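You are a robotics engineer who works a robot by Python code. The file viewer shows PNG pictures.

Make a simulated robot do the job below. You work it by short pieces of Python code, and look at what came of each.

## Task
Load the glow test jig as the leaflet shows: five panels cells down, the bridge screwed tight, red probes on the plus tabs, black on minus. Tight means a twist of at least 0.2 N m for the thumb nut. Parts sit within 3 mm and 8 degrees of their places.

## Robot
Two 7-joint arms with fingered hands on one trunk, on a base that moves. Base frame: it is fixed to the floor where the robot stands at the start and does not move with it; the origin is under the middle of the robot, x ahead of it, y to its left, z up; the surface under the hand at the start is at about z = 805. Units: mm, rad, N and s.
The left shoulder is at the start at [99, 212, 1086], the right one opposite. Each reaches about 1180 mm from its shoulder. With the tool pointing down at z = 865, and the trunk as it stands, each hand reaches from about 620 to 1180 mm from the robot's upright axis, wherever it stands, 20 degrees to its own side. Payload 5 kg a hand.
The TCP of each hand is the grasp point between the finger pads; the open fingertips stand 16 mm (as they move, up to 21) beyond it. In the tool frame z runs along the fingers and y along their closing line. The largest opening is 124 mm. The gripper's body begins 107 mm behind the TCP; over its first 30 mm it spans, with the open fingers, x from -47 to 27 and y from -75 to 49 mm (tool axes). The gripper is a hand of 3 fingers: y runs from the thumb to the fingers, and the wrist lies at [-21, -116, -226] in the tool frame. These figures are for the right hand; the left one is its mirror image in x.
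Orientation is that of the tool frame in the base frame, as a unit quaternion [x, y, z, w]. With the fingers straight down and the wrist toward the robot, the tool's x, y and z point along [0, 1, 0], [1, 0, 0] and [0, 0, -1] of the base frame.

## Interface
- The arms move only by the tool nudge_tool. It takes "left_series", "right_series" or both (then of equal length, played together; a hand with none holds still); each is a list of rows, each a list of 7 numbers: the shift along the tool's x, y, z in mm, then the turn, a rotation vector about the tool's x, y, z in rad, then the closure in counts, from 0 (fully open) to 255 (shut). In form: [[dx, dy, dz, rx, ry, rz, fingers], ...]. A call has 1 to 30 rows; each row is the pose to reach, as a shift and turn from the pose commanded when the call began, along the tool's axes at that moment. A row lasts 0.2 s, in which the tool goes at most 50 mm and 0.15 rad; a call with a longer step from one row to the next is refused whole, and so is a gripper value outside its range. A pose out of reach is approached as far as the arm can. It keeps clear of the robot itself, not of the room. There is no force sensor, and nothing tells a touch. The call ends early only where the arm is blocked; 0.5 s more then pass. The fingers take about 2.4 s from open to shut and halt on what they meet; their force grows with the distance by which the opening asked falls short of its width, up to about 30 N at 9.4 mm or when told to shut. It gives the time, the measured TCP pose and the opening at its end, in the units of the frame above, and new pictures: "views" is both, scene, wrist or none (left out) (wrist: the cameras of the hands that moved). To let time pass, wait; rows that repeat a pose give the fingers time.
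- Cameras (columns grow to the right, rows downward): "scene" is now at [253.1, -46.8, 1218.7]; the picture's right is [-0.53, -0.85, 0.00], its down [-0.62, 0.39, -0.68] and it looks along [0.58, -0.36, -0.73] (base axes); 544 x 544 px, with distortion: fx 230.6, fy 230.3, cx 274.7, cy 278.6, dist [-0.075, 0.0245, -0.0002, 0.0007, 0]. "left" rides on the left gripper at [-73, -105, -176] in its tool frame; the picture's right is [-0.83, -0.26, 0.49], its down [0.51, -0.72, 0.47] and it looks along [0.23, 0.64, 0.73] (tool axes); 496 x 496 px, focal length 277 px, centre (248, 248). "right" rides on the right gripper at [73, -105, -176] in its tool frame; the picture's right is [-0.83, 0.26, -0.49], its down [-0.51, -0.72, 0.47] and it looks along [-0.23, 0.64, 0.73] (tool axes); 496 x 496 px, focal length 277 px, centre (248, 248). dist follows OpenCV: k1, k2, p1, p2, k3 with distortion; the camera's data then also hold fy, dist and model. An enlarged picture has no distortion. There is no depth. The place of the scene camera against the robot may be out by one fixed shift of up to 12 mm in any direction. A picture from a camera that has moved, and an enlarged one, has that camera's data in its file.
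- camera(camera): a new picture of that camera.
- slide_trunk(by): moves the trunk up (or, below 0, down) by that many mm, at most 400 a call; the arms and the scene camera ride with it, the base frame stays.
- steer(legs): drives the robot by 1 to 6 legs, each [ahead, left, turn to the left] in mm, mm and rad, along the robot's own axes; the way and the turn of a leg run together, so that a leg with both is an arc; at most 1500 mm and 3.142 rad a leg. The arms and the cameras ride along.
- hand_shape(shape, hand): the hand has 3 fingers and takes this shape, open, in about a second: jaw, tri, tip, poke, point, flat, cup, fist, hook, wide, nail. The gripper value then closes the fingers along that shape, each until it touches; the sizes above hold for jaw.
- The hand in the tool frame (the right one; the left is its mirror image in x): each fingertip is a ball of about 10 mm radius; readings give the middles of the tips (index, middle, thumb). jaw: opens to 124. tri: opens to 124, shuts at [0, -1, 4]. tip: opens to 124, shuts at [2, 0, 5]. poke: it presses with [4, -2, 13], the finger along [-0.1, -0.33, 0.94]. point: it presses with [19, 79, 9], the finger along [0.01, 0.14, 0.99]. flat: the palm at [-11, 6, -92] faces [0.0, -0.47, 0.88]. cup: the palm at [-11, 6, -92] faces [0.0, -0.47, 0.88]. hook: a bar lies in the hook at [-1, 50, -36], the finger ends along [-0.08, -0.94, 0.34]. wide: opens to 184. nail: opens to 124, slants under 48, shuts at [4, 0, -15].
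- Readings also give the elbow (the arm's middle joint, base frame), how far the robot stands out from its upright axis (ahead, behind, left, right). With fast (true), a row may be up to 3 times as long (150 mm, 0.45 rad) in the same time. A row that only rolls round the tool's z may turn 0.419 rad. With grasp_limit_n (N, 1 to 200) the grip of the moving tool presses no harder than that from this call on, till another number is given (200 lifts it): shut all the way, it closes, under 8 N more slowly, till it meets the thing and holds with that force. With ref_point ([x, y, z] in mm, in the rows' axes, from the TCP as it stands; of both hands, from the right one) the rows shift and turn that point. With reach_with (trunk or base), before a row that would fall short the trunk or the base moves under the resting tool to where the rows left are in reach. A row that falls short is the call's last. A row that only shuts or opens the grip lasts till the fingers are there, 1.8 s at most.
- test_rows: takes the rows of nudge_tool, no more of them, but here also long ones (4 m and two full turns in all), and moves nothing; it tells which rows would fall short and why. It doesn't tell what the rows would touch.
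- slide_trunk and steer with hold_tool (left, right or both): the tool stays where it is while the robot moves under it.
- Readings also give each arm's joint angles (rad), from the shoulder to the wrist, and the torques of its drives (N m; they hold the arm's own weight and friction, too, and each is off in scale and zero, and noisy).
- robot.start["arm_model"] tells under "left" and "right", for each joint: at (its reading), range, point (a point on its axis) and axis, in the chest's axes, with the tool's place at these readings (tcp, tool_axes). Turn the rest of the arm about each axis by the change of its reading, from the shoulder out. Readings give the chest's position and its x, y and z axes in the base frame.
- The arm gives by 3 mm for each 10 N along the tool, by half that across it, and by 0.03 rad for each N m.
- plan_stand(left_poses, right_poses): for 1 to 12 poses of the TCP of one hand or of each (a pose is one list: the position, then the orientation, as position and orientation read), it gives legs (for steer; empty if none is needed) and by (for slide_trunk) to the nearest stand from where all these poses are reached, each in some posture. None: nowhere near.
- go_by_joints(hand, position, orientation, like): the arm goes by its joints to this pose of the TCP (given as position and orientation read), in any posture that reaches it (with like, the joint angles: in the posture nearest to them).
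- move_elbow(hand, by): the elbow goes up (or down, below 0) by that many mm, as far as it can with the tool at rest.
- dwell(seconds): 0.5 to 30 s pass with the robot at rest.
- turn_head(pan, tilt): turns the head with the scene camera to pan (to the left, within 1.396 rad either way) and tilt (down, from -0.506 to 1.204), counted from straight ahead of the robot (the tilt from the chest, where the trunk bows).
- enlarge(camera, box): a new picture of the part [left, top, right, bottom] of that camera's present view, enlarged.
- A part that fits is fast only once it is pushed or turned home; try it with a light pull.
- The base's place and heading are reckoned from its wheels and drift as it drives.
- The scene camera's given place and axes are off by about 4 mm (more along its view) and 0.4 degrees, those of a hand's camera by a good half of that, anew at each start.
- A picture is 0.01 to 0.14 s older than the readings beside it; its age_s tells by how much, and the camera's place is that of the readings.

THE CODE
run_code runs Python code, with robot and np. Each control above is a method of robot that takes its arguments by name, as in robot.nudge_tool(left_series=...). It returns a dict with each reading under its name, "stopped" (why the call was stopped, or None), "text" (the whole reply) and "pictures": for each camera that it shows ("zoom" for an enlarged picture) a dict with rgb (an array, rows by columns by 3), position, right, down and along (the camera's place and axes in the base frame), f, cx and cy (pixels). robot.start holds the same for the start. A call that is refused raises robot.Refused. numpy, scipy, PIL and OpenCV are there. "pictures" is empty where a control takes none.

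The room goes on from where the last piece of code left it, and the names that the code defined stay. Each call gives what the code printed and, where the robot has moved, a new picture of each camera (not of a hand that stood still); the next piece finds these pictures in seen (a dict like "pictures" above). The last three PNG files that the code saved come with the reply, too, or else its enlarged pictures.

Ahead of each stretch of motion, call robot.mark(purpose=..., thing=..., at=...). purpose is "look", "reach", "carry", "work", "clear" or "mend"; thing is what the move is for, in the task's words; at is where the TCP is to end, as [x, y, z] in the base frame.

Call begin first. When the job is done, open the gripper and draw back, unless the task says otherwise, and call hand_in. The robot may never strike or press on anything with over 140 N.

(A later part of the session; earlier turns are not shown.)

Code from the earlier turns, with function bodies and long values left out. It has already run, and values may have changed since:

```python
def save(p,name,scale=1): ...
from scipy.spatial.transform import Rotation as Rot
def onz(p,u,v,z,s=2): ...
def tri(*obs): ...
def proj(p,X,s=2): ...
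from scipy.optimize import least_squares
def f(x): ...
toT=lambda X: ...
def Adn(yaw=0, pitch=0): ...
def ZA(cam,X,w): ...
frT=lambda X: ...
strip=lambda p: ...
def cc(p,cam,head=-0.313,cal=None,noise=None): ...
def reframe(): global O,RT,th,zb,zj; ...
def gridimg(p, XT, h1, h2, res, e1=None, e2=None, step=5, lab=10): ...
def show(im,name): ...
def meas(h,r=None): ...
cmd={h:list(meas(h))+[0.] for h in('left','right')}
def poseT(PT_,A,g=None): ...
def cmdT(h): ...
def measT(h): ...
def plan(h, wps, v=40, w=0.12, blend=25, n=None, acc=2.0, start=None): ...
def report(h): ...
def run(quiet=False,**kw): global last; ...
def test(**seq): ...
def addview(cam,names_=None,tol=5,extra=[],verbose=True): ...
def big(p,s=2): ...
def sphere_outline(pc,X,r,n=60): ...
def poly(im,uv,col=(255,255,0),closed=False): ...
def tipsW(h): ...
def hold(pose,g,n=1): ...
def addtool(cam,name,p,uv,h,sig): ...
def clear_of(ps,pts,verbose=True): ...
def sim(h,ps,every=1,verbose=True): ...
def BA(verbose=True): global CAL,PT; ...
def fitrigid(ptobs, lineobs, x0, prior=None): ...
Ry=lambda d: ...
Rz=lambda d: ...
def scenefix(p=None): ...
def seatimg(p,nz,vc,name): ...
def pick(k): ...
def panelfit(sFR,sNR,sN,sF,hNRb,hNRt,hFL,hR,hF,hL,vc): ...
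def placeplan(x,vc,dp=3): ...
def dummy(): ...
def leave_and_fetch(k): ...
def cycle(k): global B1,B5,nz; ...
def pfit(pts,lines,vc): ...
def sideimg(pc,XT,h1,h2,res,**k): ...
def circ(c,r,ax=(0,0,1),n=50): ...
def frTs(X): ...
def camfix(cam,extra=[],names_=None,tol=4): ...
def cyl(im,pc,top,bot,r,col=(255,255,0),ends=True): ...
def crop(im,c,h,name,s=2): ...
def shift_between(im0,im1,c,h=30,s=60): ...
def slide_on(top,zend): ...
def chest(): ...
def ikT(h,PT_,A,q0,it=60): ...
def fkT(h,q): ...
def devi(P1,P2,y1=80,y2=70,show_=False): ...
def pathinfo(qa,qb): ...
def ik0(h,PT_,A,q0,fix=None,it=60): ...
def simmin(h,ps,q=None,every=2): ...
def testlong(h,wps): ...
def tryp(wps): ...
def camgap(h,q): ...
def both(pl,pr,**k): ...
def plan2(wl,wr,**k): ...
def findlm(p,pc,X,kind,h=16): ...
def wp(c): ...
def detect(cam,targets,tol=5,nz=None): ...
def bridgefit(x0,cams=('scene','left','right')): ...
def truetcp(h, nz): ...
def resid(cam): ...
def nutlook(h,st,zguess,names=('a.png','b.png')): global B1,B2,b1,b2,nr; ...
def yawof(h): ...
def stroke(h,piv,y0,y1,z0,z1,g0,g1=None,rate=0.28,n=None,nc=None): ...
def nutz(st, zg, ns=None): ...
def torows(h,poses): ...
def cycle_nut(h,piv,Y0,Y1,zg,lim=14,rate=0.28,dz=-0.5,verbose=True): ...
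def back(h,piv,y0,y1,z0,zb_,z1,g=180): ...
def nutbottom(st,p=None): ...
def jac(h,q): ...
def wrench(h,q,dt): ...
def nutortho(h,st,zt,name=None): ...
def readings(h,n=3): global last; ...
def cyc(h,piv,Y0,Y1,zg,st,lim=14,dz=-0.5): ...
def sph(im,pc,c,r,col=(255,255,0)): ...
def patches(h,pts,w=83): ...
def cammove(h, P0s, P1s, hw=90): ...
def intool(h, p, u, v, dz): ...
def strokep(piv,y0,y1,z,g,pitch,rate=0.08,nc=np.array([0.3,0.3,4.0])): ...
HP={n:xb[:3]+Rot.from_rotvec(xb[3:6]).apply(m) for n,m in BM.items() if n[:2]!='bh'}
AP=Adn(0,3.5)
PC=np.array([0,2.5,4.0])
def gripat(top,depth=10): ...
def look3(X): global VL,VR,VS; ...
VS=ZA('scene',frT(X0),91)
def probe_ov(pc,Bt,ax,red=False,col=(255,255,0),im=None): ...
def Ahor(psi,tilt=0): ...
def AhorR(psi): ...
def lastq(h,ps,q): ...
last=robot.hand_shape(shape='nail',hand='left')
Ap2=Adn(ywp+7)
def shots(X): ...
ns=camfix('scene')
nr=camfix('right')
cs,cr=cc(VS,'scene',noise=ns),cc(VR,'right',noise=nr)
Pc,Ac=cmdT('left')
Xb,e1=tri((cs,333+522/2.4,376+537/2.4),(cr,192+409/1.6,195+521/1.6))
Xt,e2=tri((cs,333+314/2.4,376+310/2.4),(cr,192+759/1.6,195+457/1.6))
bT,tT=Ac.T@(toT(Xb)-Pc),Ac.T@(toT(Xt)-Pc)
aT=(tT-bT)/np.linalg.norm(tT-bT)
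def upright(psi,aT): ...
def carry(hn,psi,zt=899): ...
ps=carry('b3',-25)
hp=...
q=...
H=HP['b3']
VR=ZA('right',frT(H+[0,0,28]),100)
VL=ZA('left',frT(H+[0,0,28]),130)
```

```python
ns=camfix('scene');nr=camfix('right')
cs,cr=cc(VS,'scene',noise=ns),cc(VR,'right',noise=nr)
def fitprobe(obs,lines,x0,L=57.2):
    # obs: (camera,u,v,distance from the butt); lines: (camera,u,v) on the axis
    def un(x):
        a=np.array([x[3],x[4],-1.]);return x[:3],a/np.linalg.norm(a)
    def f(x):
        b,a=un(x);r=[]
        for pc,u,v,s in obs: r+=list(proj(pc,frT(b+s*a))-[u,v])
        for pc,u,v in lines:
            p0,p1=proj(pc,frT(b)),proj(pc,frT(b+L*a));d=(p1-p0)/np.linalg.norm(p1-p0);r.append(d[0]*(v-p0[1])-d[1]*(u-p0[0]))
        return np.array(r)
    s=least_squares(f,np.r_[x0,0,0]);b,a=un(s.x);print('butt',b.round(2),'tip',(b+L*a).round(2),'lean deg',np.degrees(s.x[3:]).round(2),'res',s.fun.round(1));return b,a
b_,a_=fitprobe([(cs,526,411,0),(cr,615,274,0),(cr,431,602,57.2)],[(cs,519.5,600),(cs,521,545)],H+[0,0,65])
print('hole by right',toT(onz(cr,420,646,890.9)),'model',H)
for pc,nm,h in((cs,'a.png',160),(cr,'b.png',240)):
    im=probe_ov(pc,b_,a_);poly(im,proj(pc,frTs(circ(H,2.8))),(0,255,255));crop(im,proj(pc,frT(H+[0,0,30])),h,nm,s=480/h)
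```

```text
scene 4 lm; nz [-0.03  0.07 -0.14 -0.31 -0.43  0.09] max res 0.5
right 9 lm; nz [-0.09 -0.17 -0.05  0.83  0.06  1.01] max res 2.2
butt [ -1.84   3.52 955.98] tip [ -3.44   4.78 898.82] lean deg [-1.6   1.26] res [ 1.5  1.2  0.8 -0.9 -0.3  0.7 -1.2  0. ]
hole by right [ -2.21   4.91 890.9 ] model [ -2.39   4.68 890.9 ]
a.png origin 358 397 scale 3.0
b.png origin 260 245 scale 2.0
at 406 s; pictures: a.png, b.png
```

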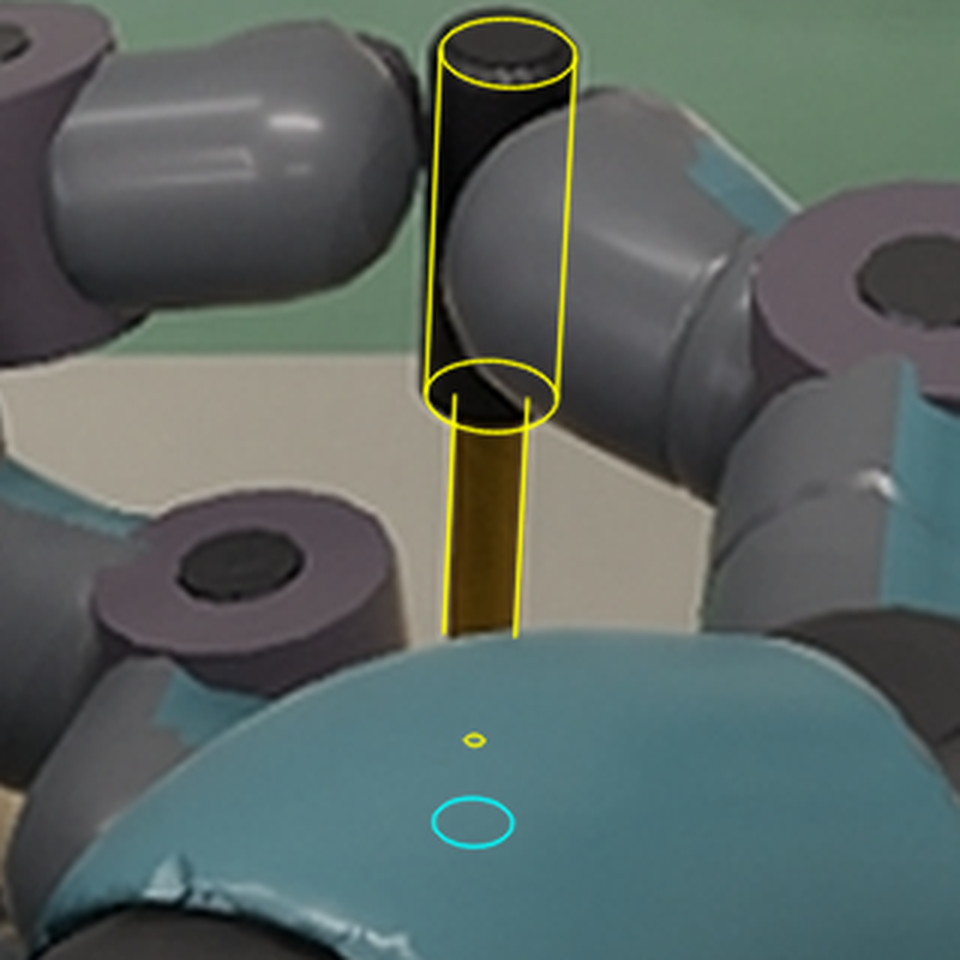

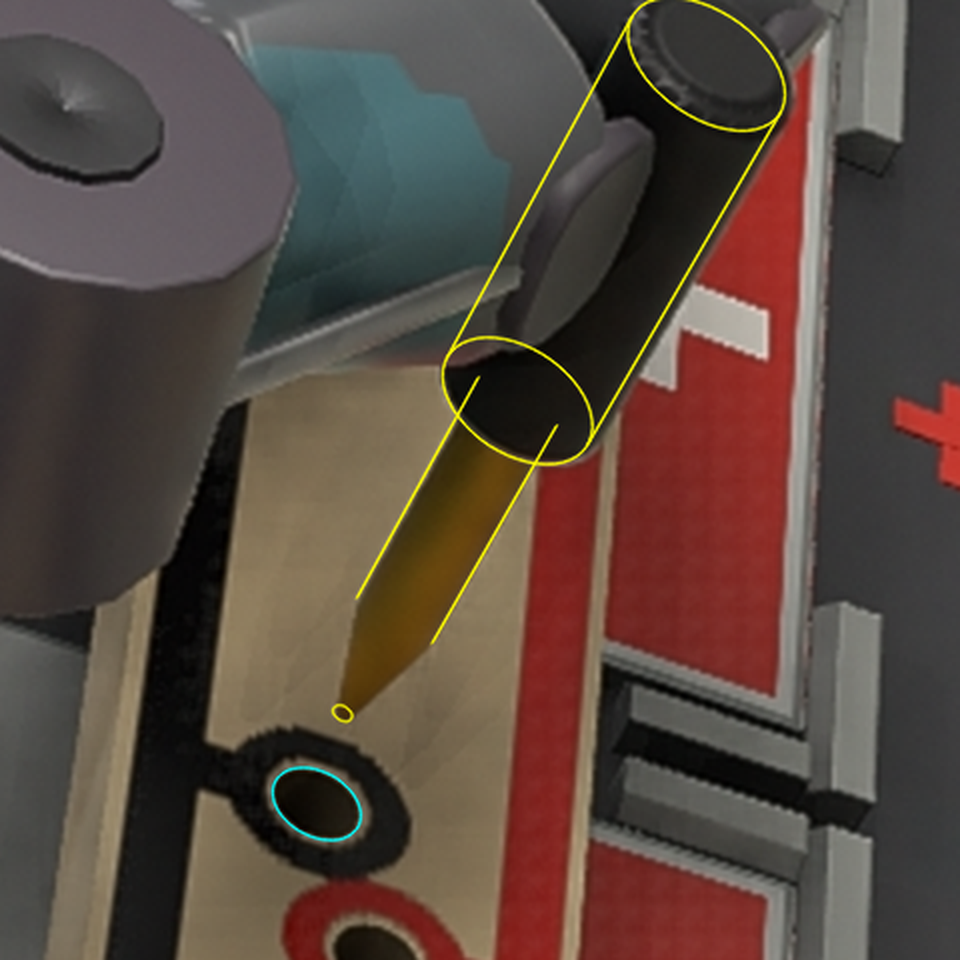

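```python
Pc,Ac=cmdT('left');a2=np.array([np.tan(np.radians(-1.6)),np.tan(np.radians(0.9)),-1]);a2/=np.linalg.norm(a2)
tip=np.array([-3.44,4.65,898.8]);Rc=Rot.align_vectors([[0,0,-1]],[a2])[0].as_matrix();A1=Rc@Ac
def at_tip(z): return np.array([-2.25,4.85,z])+Rc@(Pc-tip)
ps=plan('left',[poseT(at_tip(895),A1,255)+(3,),poseT(at_tip(874),A1,255)+(4,)]);test(left=ps)
t0=np.array(last['left_joint torques'])
run(left=ps,grasp_limit_n=8);print(last['left_fingertips'],np.array(last['left_joint torques'])-t0)
look3(H+[0,0,18]);VR=ZA('right',frT(H+[0,0,18]),100);save(VS,'a.png',2);save(VR,'b.png',2)
```

```text
every row is in reach
left fingertips at the last pose, as now bent (base frame): [[586.0, -310.0, 924.0], [538.0, -285.0, 903.0], [568.0, -326.0, 924.0]]
left at [  3.58   2.56 924.7 ] err [-0.78 -1.84  4.9 ] rot err mrad [ 9.25 -0.72 -0.9 ] gap 0.0 g 255 q [ 1.15  0.3  -0.96  2.15 -0.79 -1.5   2.71]
[[-7.1, 3.4, -15.2], [13.3, -3.0, -68.8], [-2.6, -11.4, -16.9]] [-9.02  1.39 -4.21 -3.99  2.15 -1.92  0.09]
at 408 s; pictures: scene, left, a.png, b.png
```

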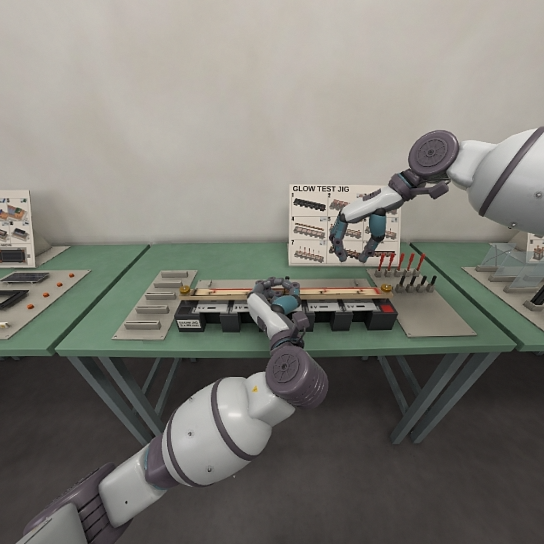

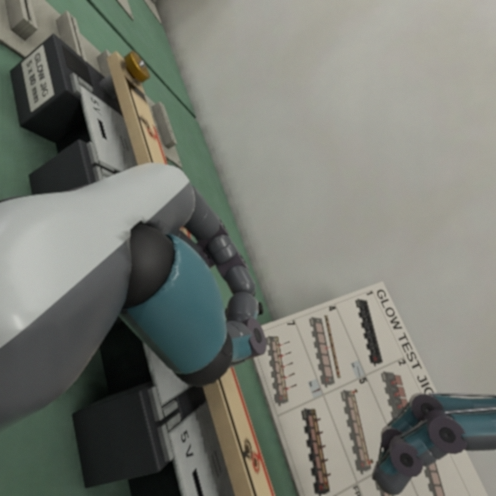

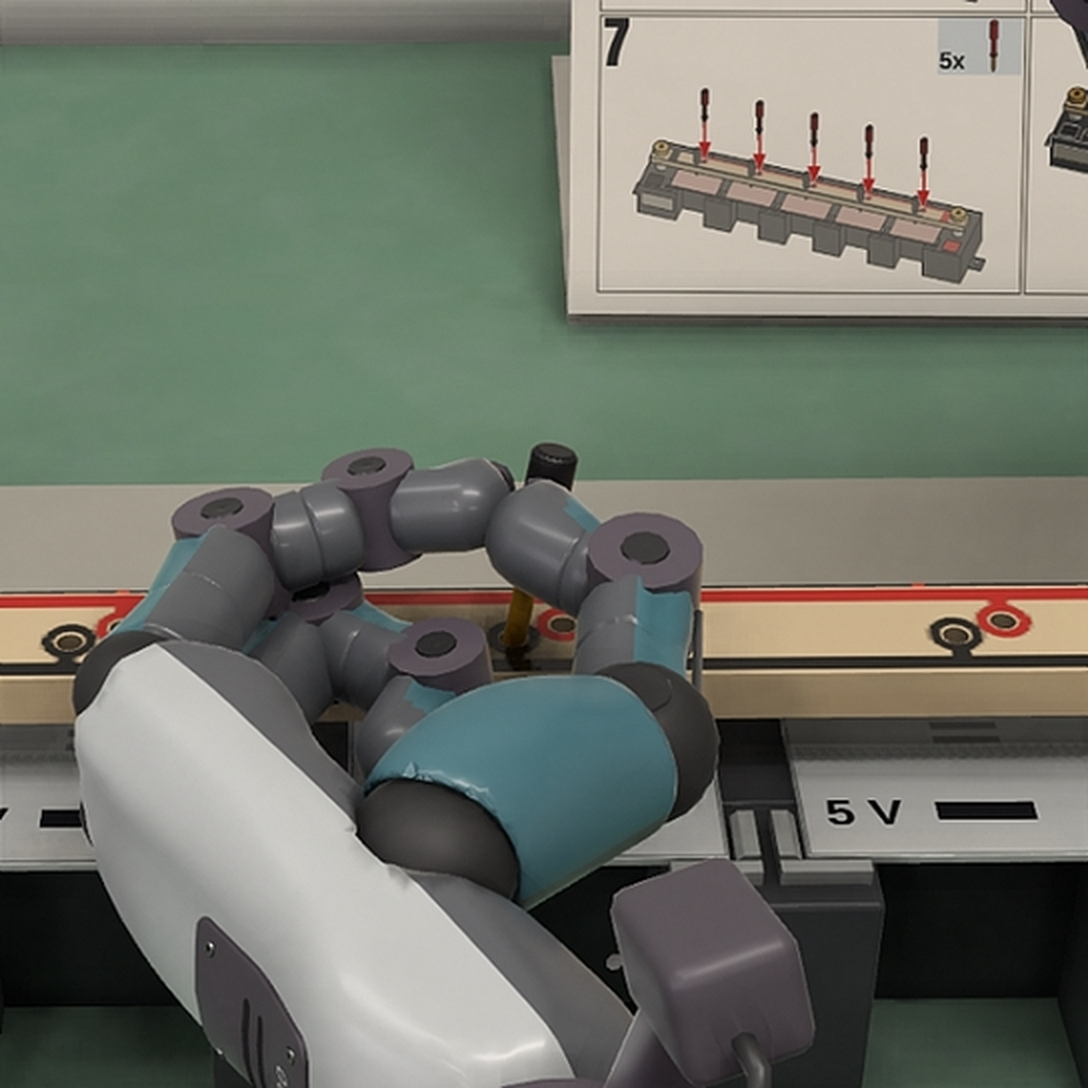

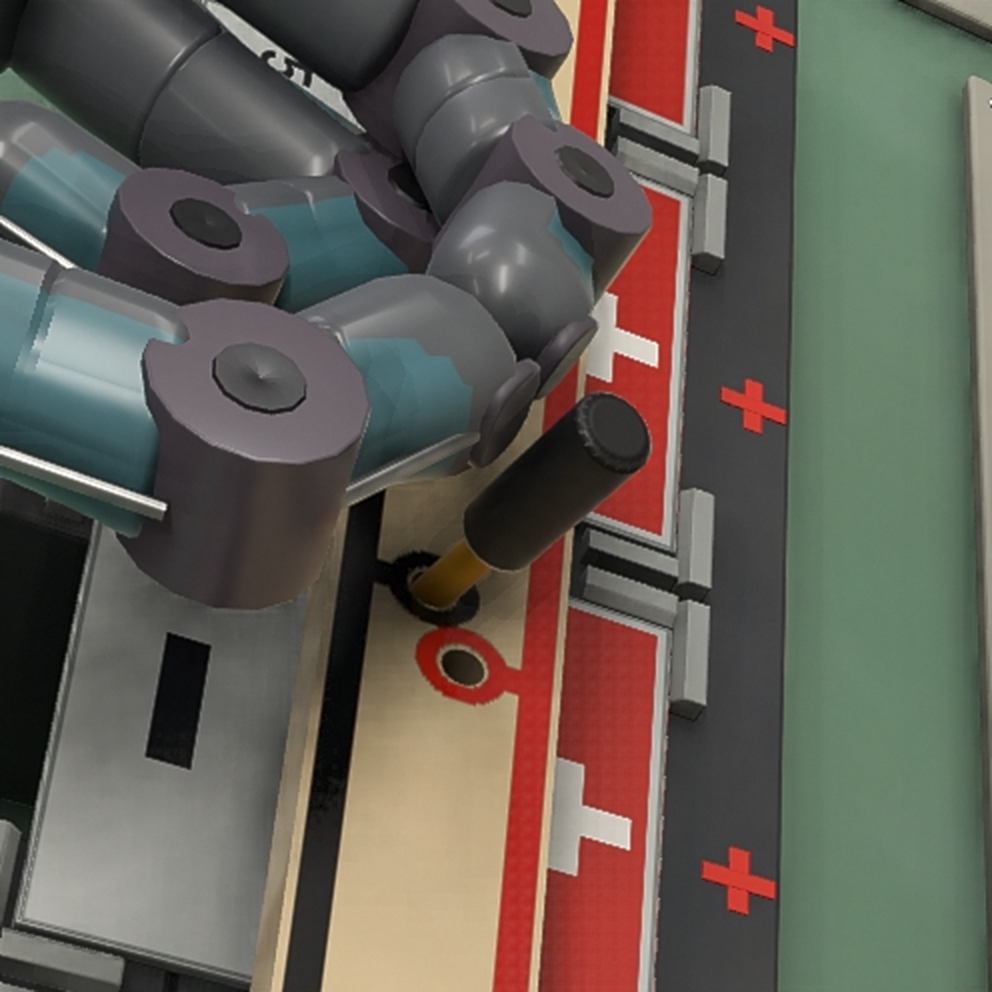

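```python
q=np.array(last['left_joint angles']);w,sd=wrench('left',q,np.array(last['left_joint torques'])-t0);print(w.round(2),sd.round(2))
p=robot.camera(camera='right')['pictures']['right'];save(p,'a.png',2)
p=ZA('right',frT([-70,50,890]),150);save(p,'b.png',2)
p=ZA('scene',frT([-100,50,880]),120);save(p,'c.png',2)
```

```text
[ -4.47  -0.97 -13.01  -0.53  -0.42   0.71] [1.14 1.47 0.96 0.07 0.31 0.42]
at 408 s; pictures: a.png, b.png, c.png
```

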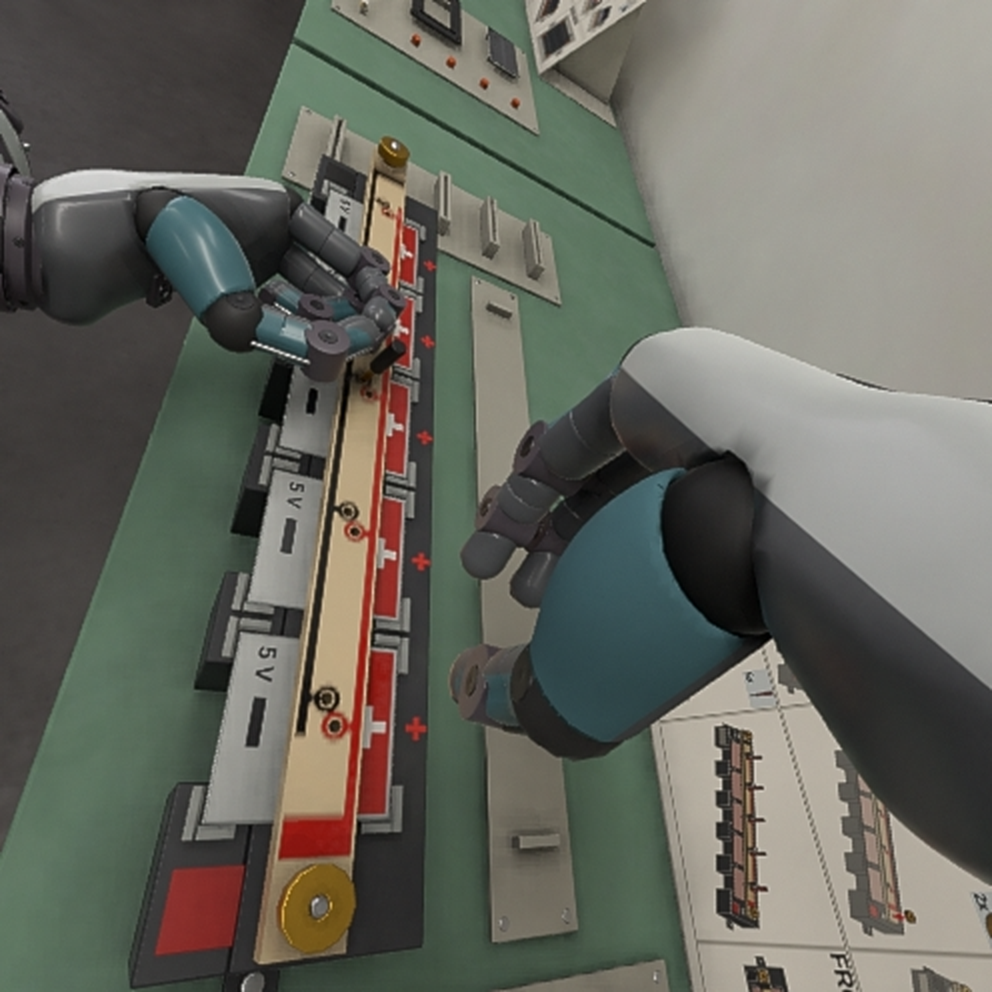

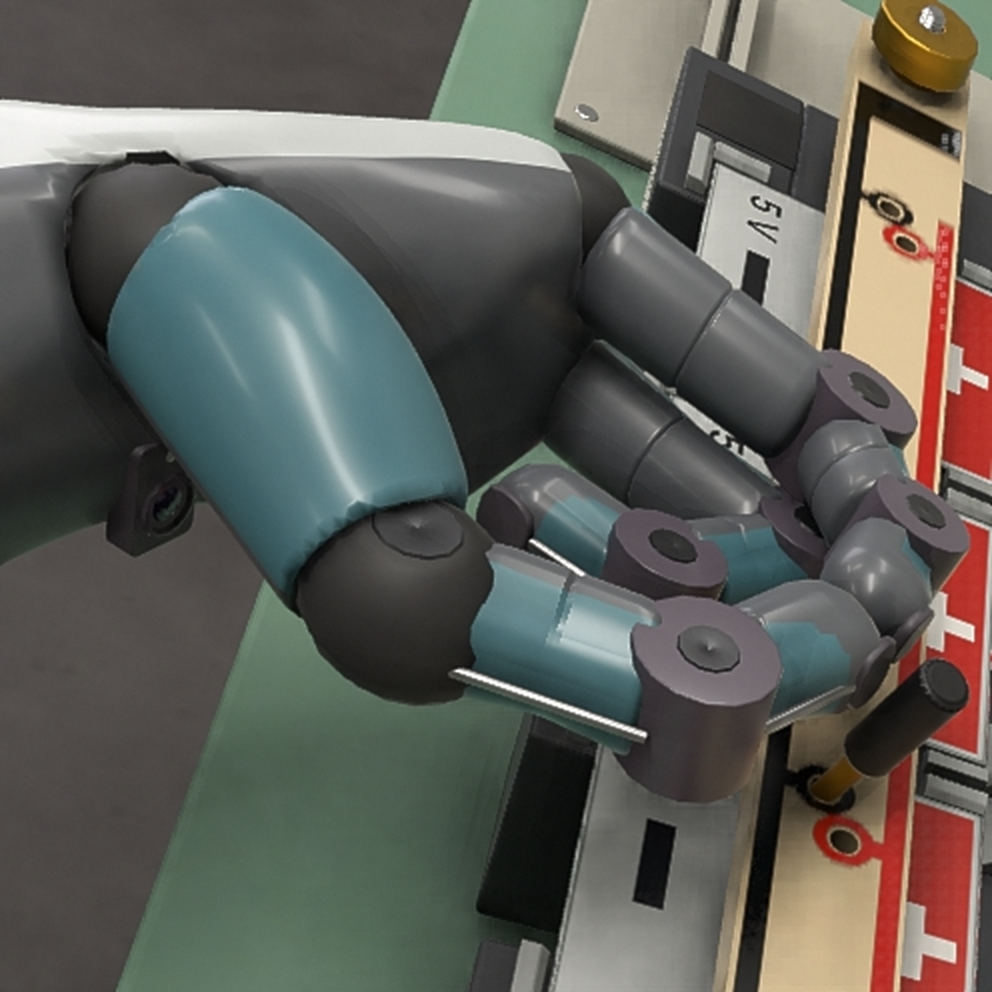

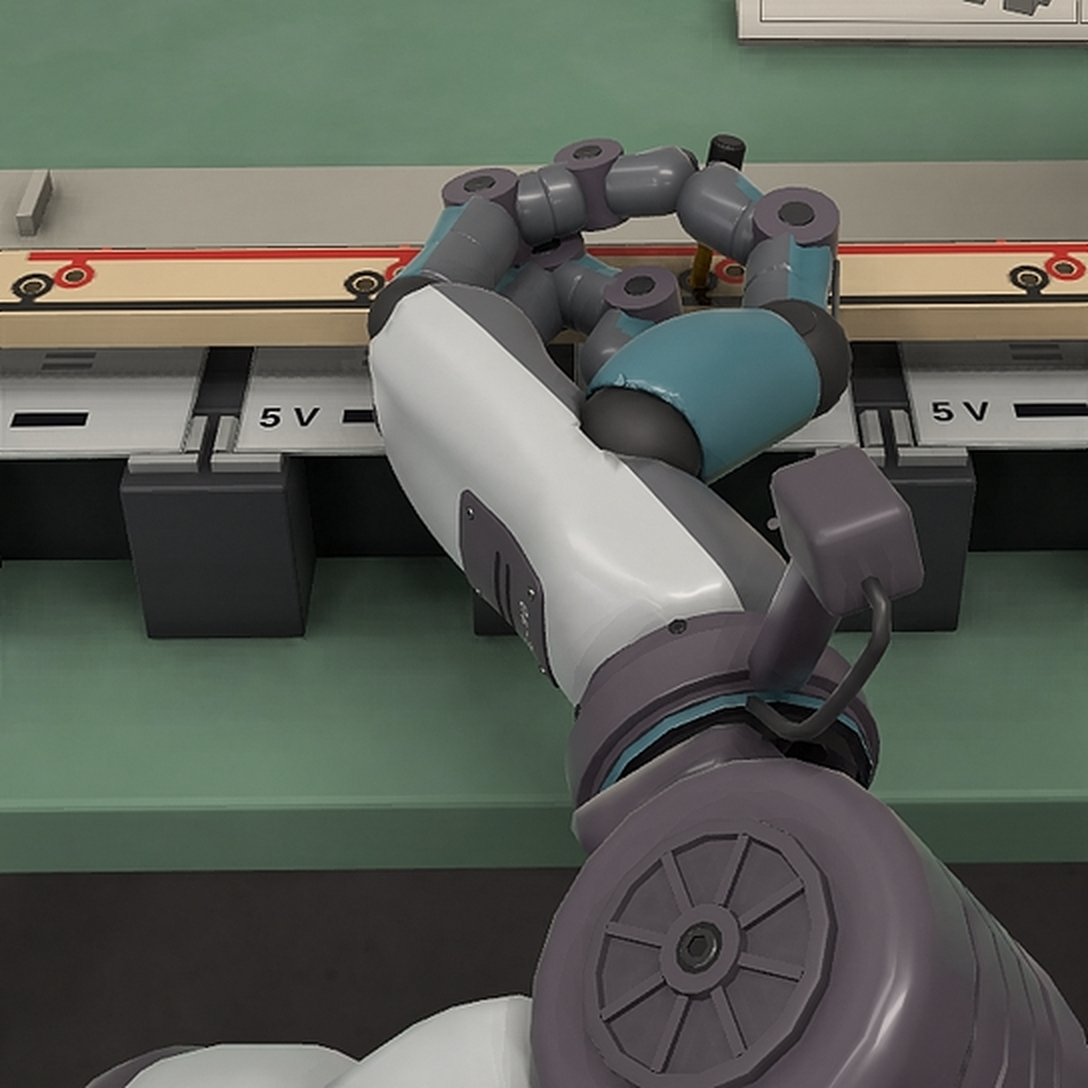

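```python
ns=camfix('scene');nr=camfix('right')
cs,cr=cc(VS,'scene',noise=ns),cc(VR,'right',noise=nr)
b_,a_=fitprobe([(cs,553,453,0),(cr,616,429,0)],[(cs,517,630),(cs,523,595),(cr,437,590),(cr,470,562)],H+[0,0,45])
Pc,Ac=cmdT('left');zt=Ac[:,2]
Amid=Rot.from_rotvec(Rot.from_matrix(Adn(-60)@Ac.T).as_rotvec()*0.6).as_matrix()@Ac
wl=plan('left',[poseT(Pc-8*zt+[0,0,12],Ac,255)+(6,),poseT(Pc-35*zt+[0,0,55],Ac,255)+(18,),poseT([-10,260,1000],Amid,230)+(35,),poseT([0,440,965],Adn(-60),216)+(30,)],w=0.13)
print(len(wl));test(left=wl)
q=np.array(last['left_joint angles'])
for i,(P,A,g) in enumerate(wl):
    q,w,e=lastq('left',wl[max(0,i-1):i+1],q);pts=toT(P+hp[:-1]@A.T);k=pts[:,2].argmin()
    if i%2==0 or i==len(wl)-1: print(toT(P).round(),'low',k,pts[k].round(),'elbow',fkT('left',q)[2].round(),'wrist',fkT('left',q)[3].round(),q.round(2))
```

```text
scene 4 lm; nz [-0.02  0.07 -0.11 -0.27 -0.43 -0.06] max res 1.2
right 9 lm; nz [ 0.8   0.82 -0.55  2.14  0.41 -1.91] max res 2.5
butt [  5.65  -3.05 932.99] tip [ -4.53   6.85 877.58] lean deg [-10.52  10.24] res [ 0.3  0.7  0.5 -0.2 -0.6  0.7  0.6 -0.7]
27
every row is in reach
left fingertips at the last pose, as now bent (base frame): [[712.0, 84.0, 980.0], [730.0, 95.0, 1034.0], [714.0, 100.0, 982.0]]
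[  4.   5. 921.] low 1 [-72.  88. 862.] elbow [-391.  359.  695.] wrist [-250.   -7.  900.] [ 1.15  0.3  -0.95  2.15 -0.79 -1.5   2.72]
[ -2.   8. 931.] low 1 [-78.  90. 872.] elbow [-389.  360.  697.] wrist [-256.   -4.  910.] [ 1.15  0.3  -0.95  2.17 -0.79 -1.51  2.7 ]
[-18.  15. 956.] low 1 [-93.  97. 897.] elbow [-384.  360.  700.] wrist [-271.    3.  936.] [ 1.16  0.3  -0.94  2.24 -0.77 -1.56  2.65]
[-26.  37. 975.] low 1 [-95. 130. 924.] elbow [-383.  407.  717.] wrist [-279.   46.  954.] [ 1.18  0.4  -0.91  2.32 -0.66 -1.51  2.57]
[-23.  78. 979.] low 0 [-153.   94.  933.] elbow [-397.  511.  771.] wrist [-271.  133.  964.] [ 1.22  0.64 -0.86  2.39 -0.42 -1.32  2.48]
[-20. 118. 984.] low 0 [-145.  164.  943.] elbow [-426.  602.  849.] wrist [-255.  216.  983.] [ 1.28  0.89 -0.83  2.4  -0.19 -1.07  2.39]
[-17. 158. 988.] low 0 [-131.  232.  960.] elbow [-462.  664.  934.] wrist [-232.  292. 1010.] [ 1.37  1.12 -0.85  2.36  0.04 -0.77  2.25]
[-14. 199. 993.] low 0 [-114.  295.  981.] elbow [-492.  696. 1008.] wrist [-205.  360. 1043.] [ 1.57  1.28 -0.99  2.28  0.37 -0.49  1.93]
[-12. 239. 998.] low 0 [ -94.  351. 1005.] elbow [-508.  707. 1064.] wrist [-173.  417. 1080.] [ 1.93  1.36 -1.3   2.16  1.09 -0.33  1.14]
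[ -9. 282. 996.] low 6 [ -72.  334. 1018.] elbow [-508.  708. 1076.] wrist [-140.  465. 1114.] [ 2.03  1.37 -1.33  2.03  1.79 -0.48  0.3 ]
[ -6. 327. 987.] low 6 [ -60.  384. 1020.] elbow [-497.  704. 1078.] wrist [-107.  503. 1140.] [ 2.04  1.34 -1.28  1.9   2.   -0.73 -0.1 ]
[ -4. 372. 978.] low 6 [ -48.  430. 1022.] elbow [-478.  698. 1081.] wrist [ -77.  530. 1164.] [ 2.07  1.3  -1.26  1.78  2.03 -0.98 -0.35]
[ -1. 417. 969.] low 7 [  29.  357. 1011.] elbow [-458.  690. 1085.] wrist [ -51.  546. 1183.] [ 2.12  1.26 -1.27  1.68  1.99 -1.19 -0.56]
[  0. 440. 965.] low 7 [  25.  373. 1000.] elbow [-449.  687. 1088.] wrist [ -39.  551. 1190.] [ 2.14  1.24 -1.28  1.64  1.95 -1.28 -0.65]
at 408 s; pictures: scene, 2230_zoom.png, 2231_zoom.png, 2232_zoom.png
```

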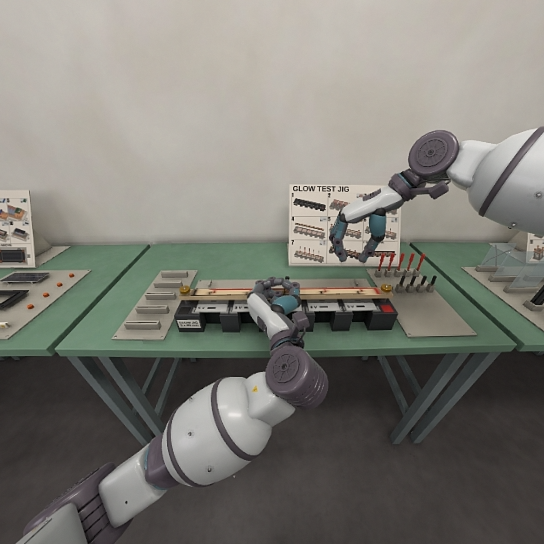

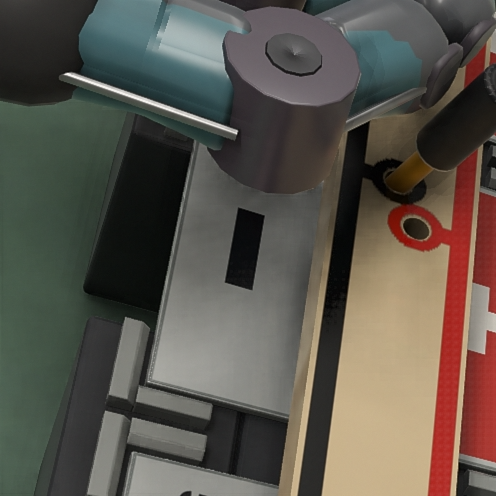

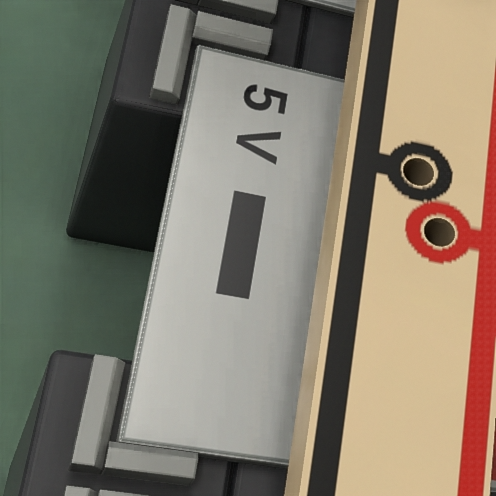

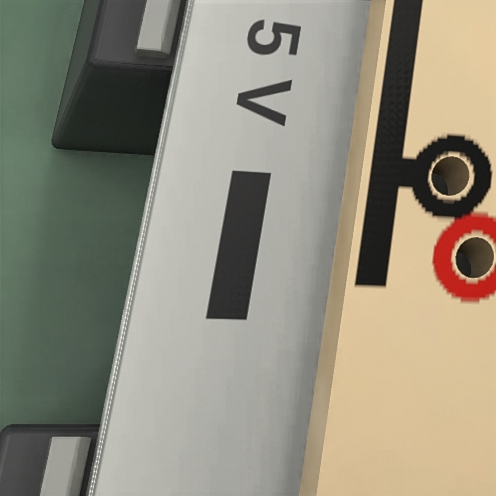

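```python
gp=b_+8*a_;G=gp-AP@PC+np.array([-0.5,-1.0,0.5]);print(gp,G)
pr=cmd['right'];wr=[tuple(pr)]*8+plan('right',[poseT([G[0],G[1]-5,972],AP,200),poseT(G+[0,0,20],AP,200)+(14,),poseT(G,AP,200)+(9,)],v=30,w=0.12)
n=max(len(wl),len(wr));wl+=[wl[-1]]*(n-len(wl));wr+=[wr[-1]]*(n-len(wr));print(n);r=test(left=wl,right=wr)
if 'every row' in r['text'] and 'fall short' not in r['text']:
    robot.mark(purpose='mend',thing='leaning black probe',at=list(frT(G)))
    run(left=wl,right=wr,grasp_limit_n=4);print(last['right_fingertips'])
    look3(H+[0,0,28]);save(VS,'a.png',2);save(VR,'b.png',2);save(VL,'c.png',2)
```

```text
[  4.22  -1.67 925.24] [  0.98  -2.67 929.58]
27
every row is in reach
left fingertips at the last pose, as now bent (base frame): [[712.0, 84.0, 980.0], [730.0, 95.0, 1034.0], [714.0, 100.0, 982.0]]
right fingertips at the last pose, as now bent (base frame): [[611.0, -325.0, 926.0], [604.0, -349.0, 926.0], [562.0, -324.0, 925.0]]
left at [  0.7  439.55 966.7 ] err [ 0.7  -0.45  1.7 ] rot err mrad [-0.81  1.83  2.78] gap 18.0 g 216 q [ 2.07  1.23 -1.18  1.64  1.92 -1.32 -0.64]
right at [ -0.33  -1.3  929.1 ] err [-1.32  1.36 -0.48] rot err mrad [0.6  1.11 4.16] gap 25.6 g 200 q [ 2.51  0.66 -1.79  2.06  1.06 -1.32  1.49]
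[[13.3, 23.5, 4.8], [-12.0, 22.2, 4.7], [0.5, -23.5, 3.3]]
at 414 s; pictures: scene, right, left, a.png, b.png, c.png
```

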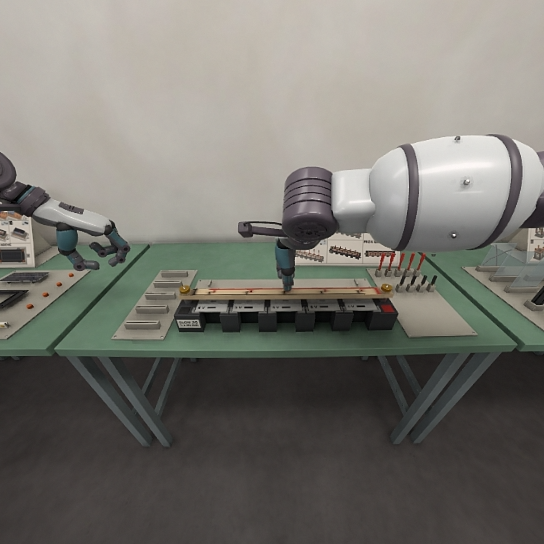

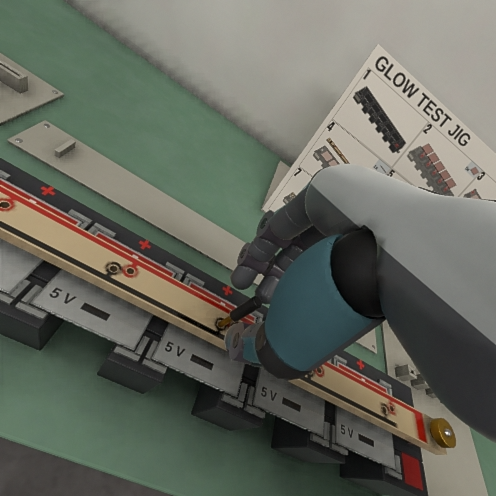

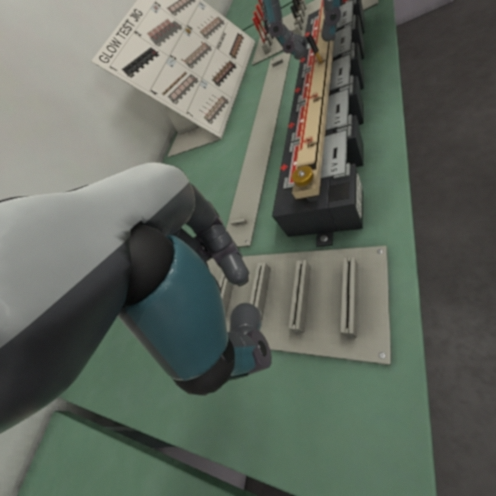

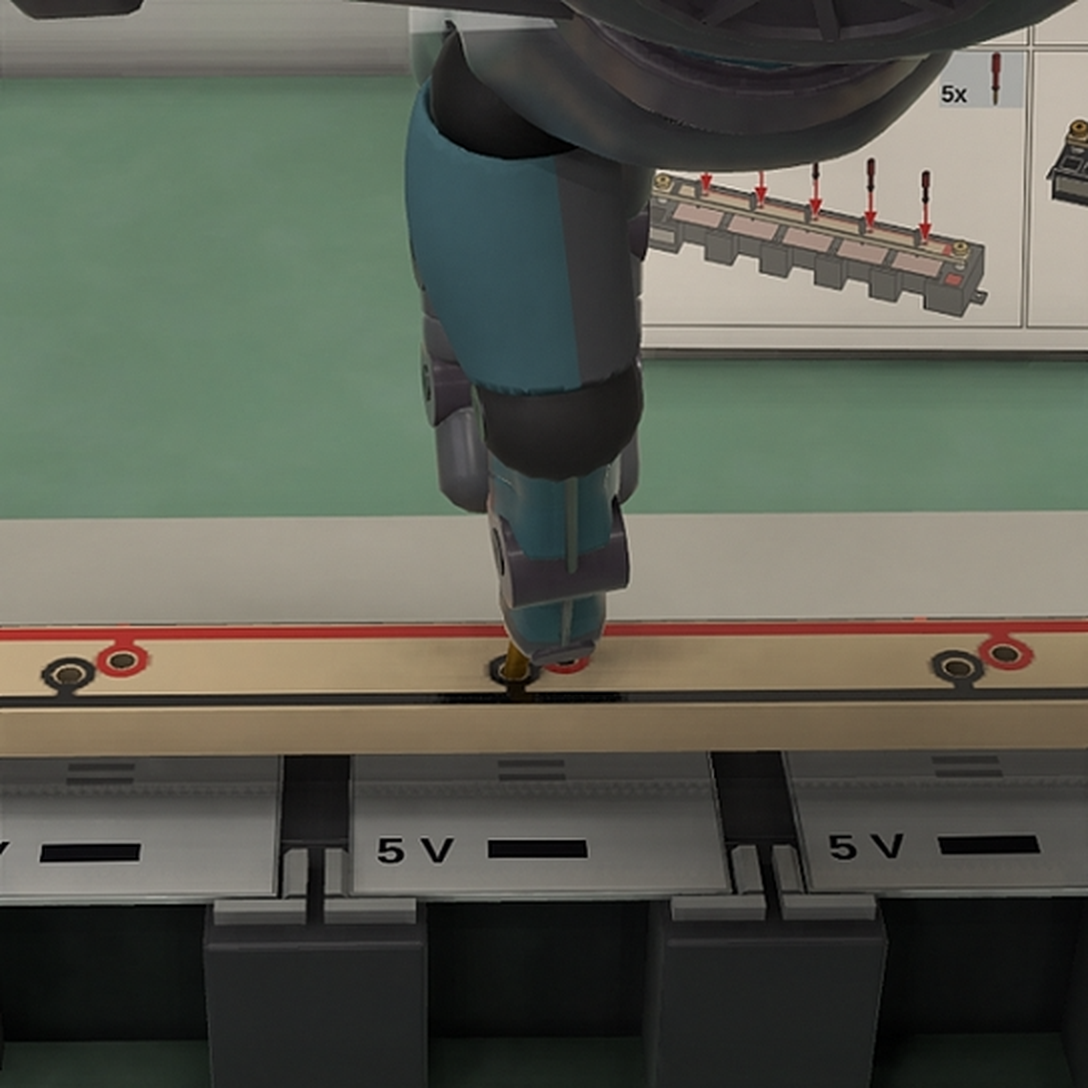

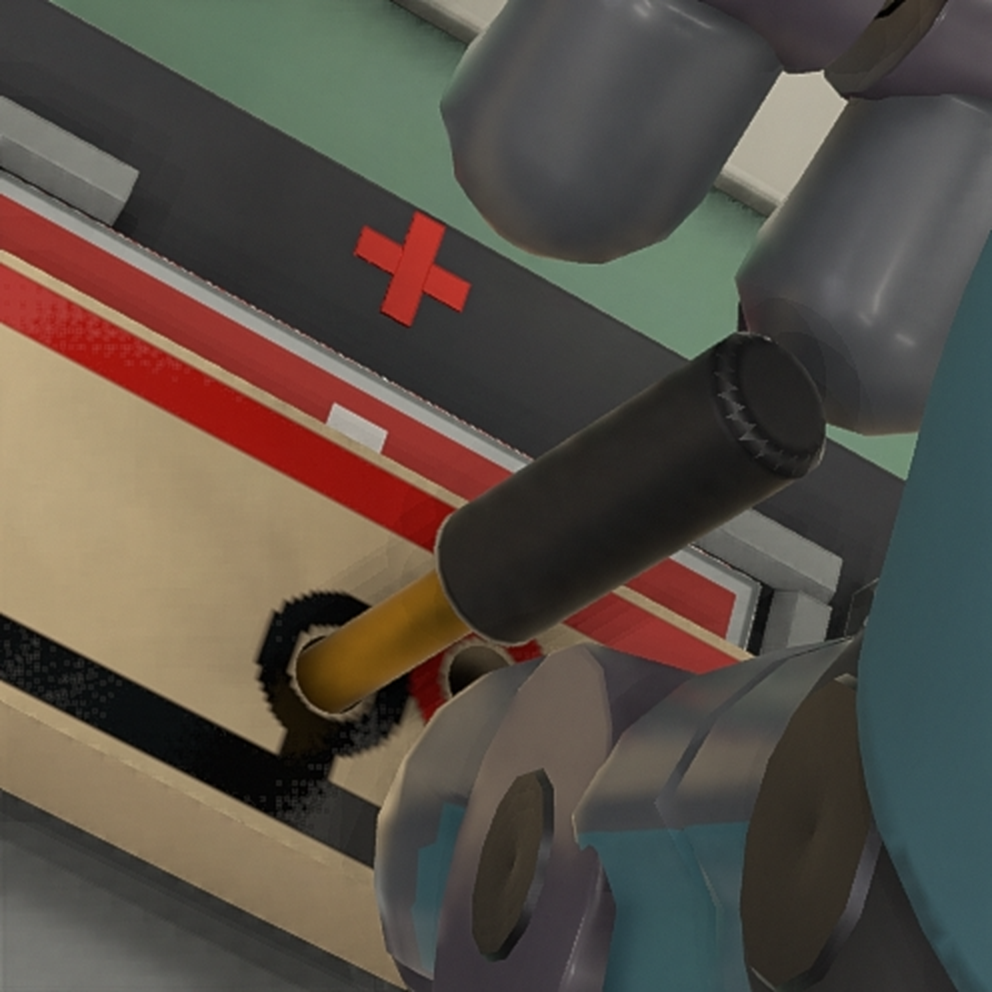

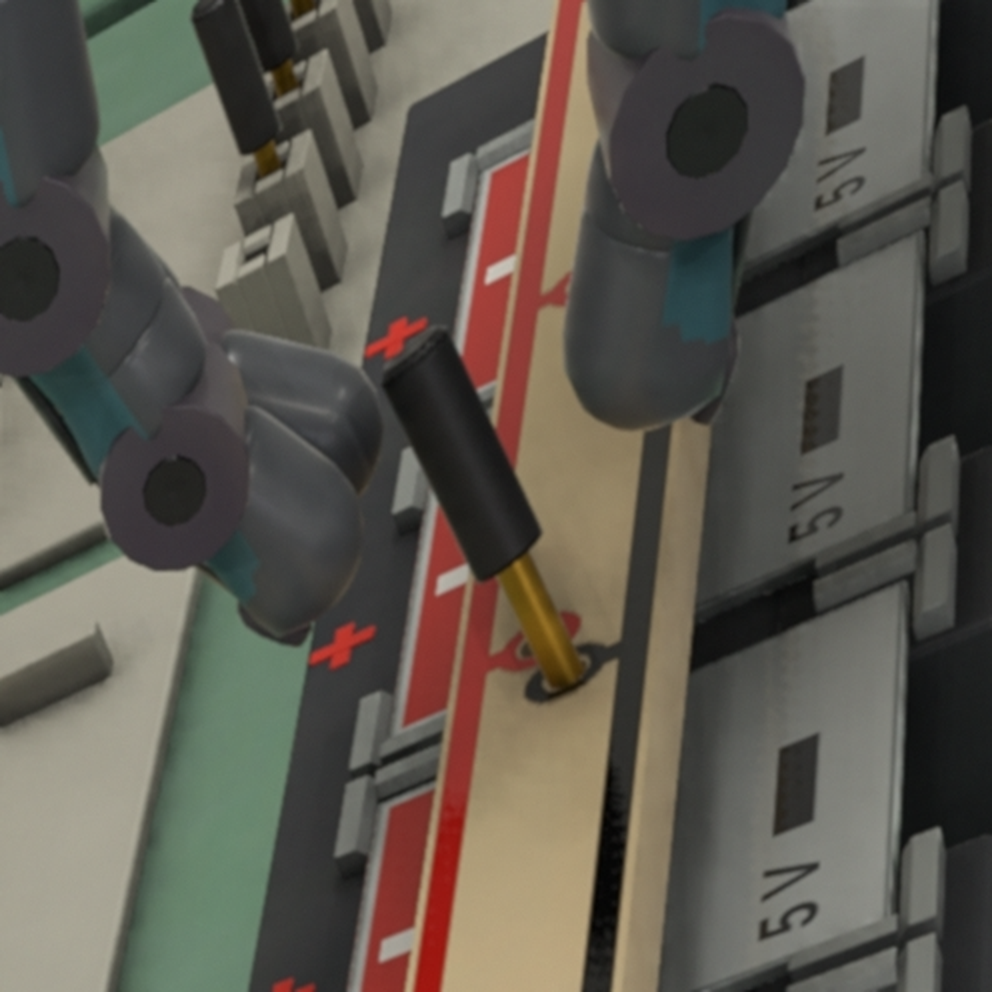

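```python
nr=camfix('right');tt=truetcp('right',nr);print('true-cmd',tt-cmdT('right')[0])
print(intool('right',VR,777,397,tt[2]-933.0))
run(right=hold(cmd['right'],255,2),grasp_limit_n=4);print(last['right_fingertips'],last['time'])
look3(H+[0,0,28]);save(VR,'b.png',2);save(VL,'c.png',2)
```

```text
right 9 lm; nz [-0.44 -0.61  0.39  0.31 -2.61 -0.43] max res 2.2
true-cmd [-0.8   2.42 -0.9 ]
[-3.09  6.23 -4.32]
right at [ -0.24  -1.27 929.3 ] err [-1.22  1.39 -0.28] rot err mrad [1.78 2.72 4.2 ] gap 0.4 g 255 q [ 2.51  0.66 -1.79  2.06  1.06 -1.32  1.49]
[[11.9, 7.8, 4.9], [-12.4, 5.4, 4.6], [0.4, -11.8, 3.6]] 415.9
at 416 s; pictures: scene, right, b.png, c.png
```

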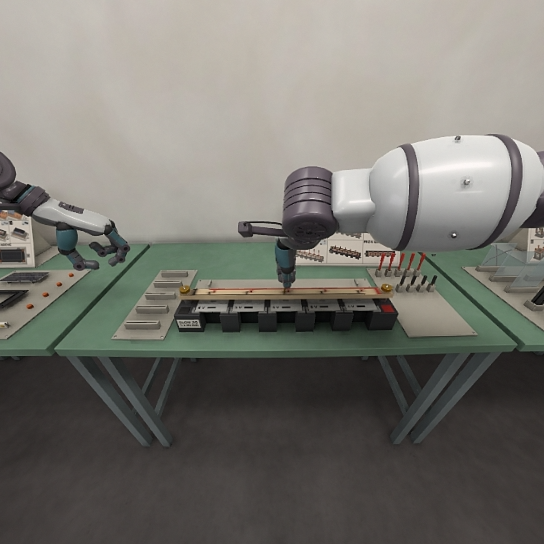

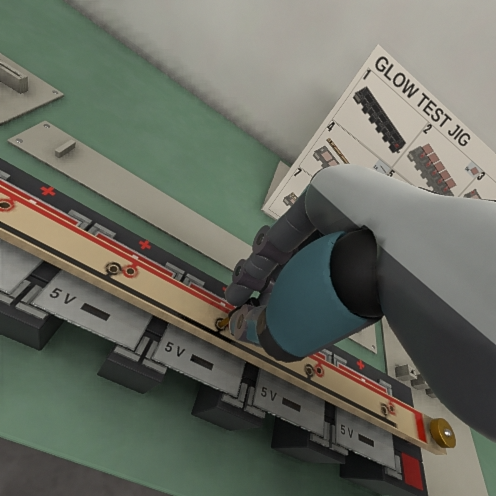

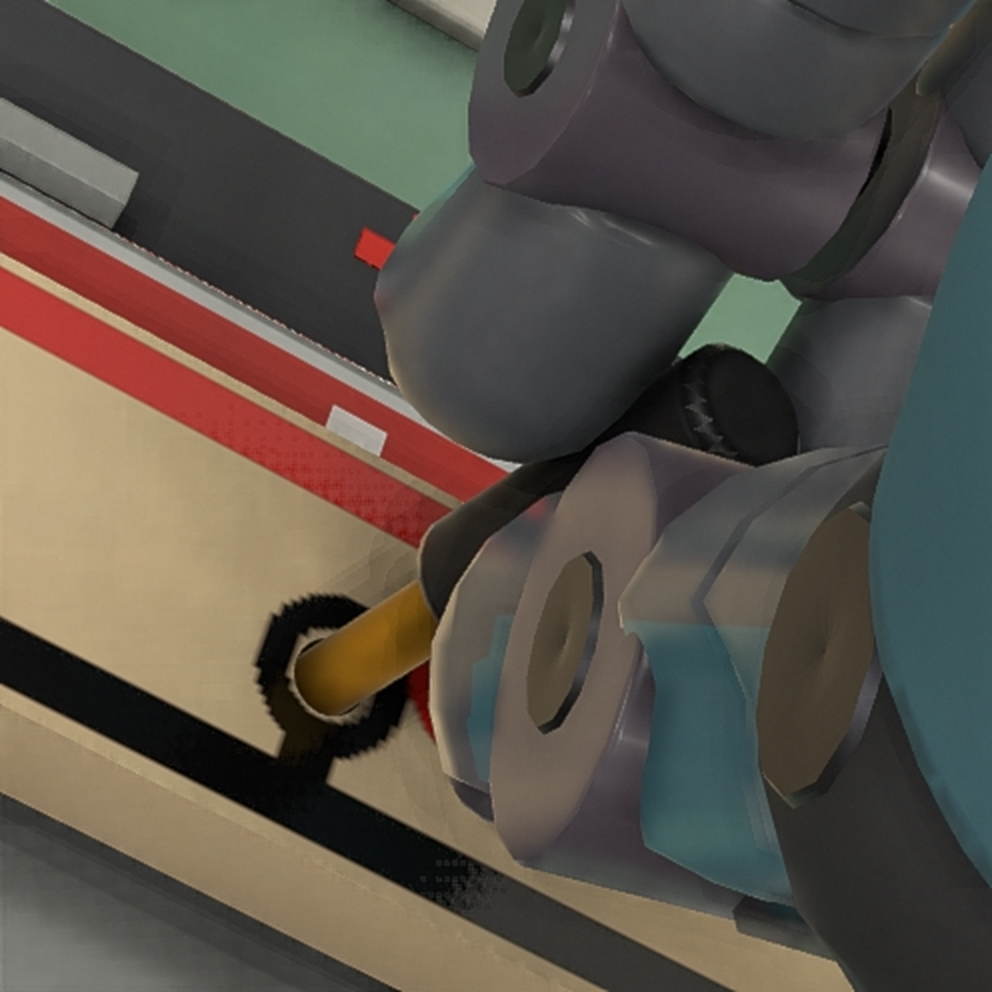

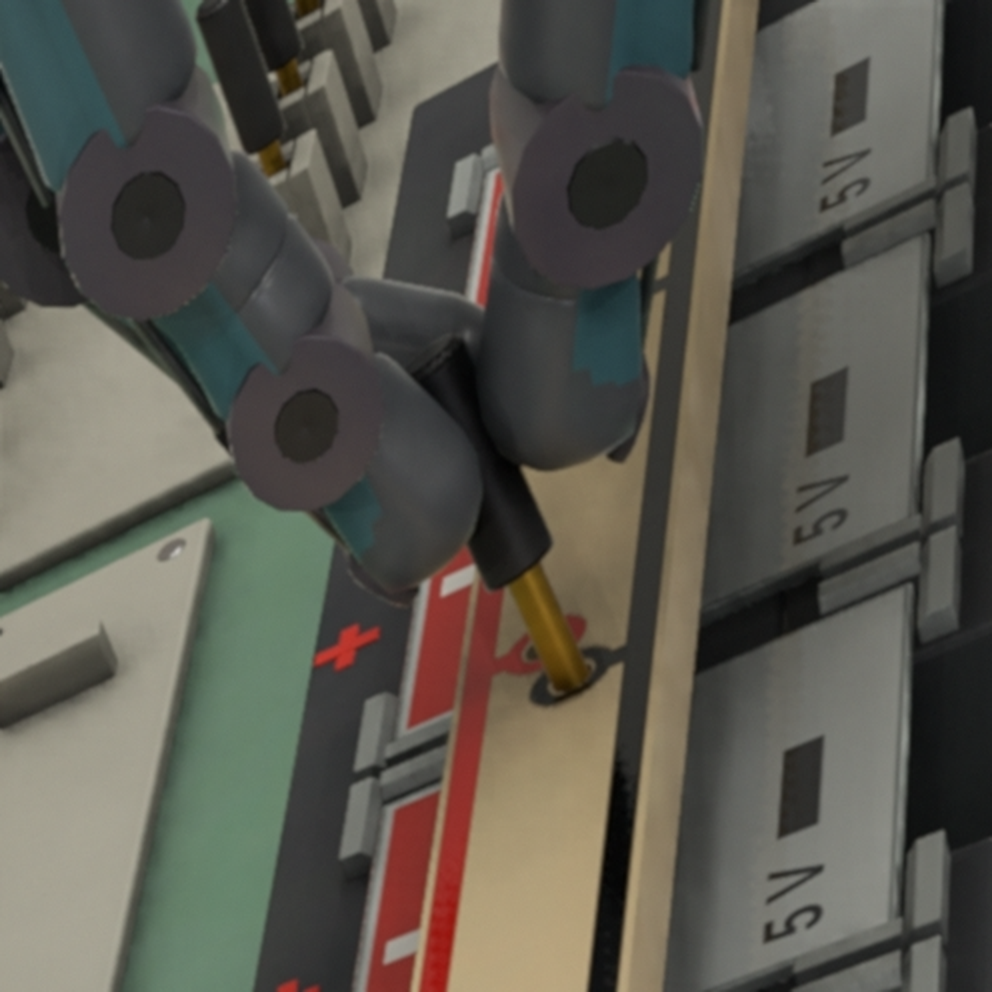

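```python
Pc,Ac=cmdT('right');d=np.array([-5.2,5.1,0]);axr=np.cross([0,0,1],d/np.linalg.norm(d));Rr=Rot.from_rotvec(axr*np.radians(5)).as_matrix()
gpt=Pc+Ac@PC;A1=Rr@Ac;P1=gpt+d+[0,0,0.3]-A1@PC
t0=np.array(last['right_joint torques'])
ps=plan('right',[poseT(P1,A1,255)+(2.5,),poseT(P1-[0,0,9],A1,255)+(3,)],w=0.04)
run(right=ps,grasp_limit_n=4);print(last['right_fingertips'],np.array(last['right_joint torques'])-t0)
look3(H+[0,0,18]);save(VS,'a.png',2);save(VR,'b.png',2);save(VL,'c.png',2)
```

```text
right at [ -4.84   4.29 920.1 ] err [-0.39  1.63 -0.6 ] rot err mrad [ 2.76  2.43 -4.09] gap 0.4 g 255 q [ 2.51  0.62 -1.83  2.09  0.98 -1.38  1.55]
[[12.3, 6.1, 4.6], [-13.2, 5.5, 4.2], [0.7, -12.0, 2.9]] [ 0.52 -0.02  0.5   0.99 -0.13 -0.17 -0.03]
at 418 s; pictures: scene, right, a.png, b.png, c.png
```

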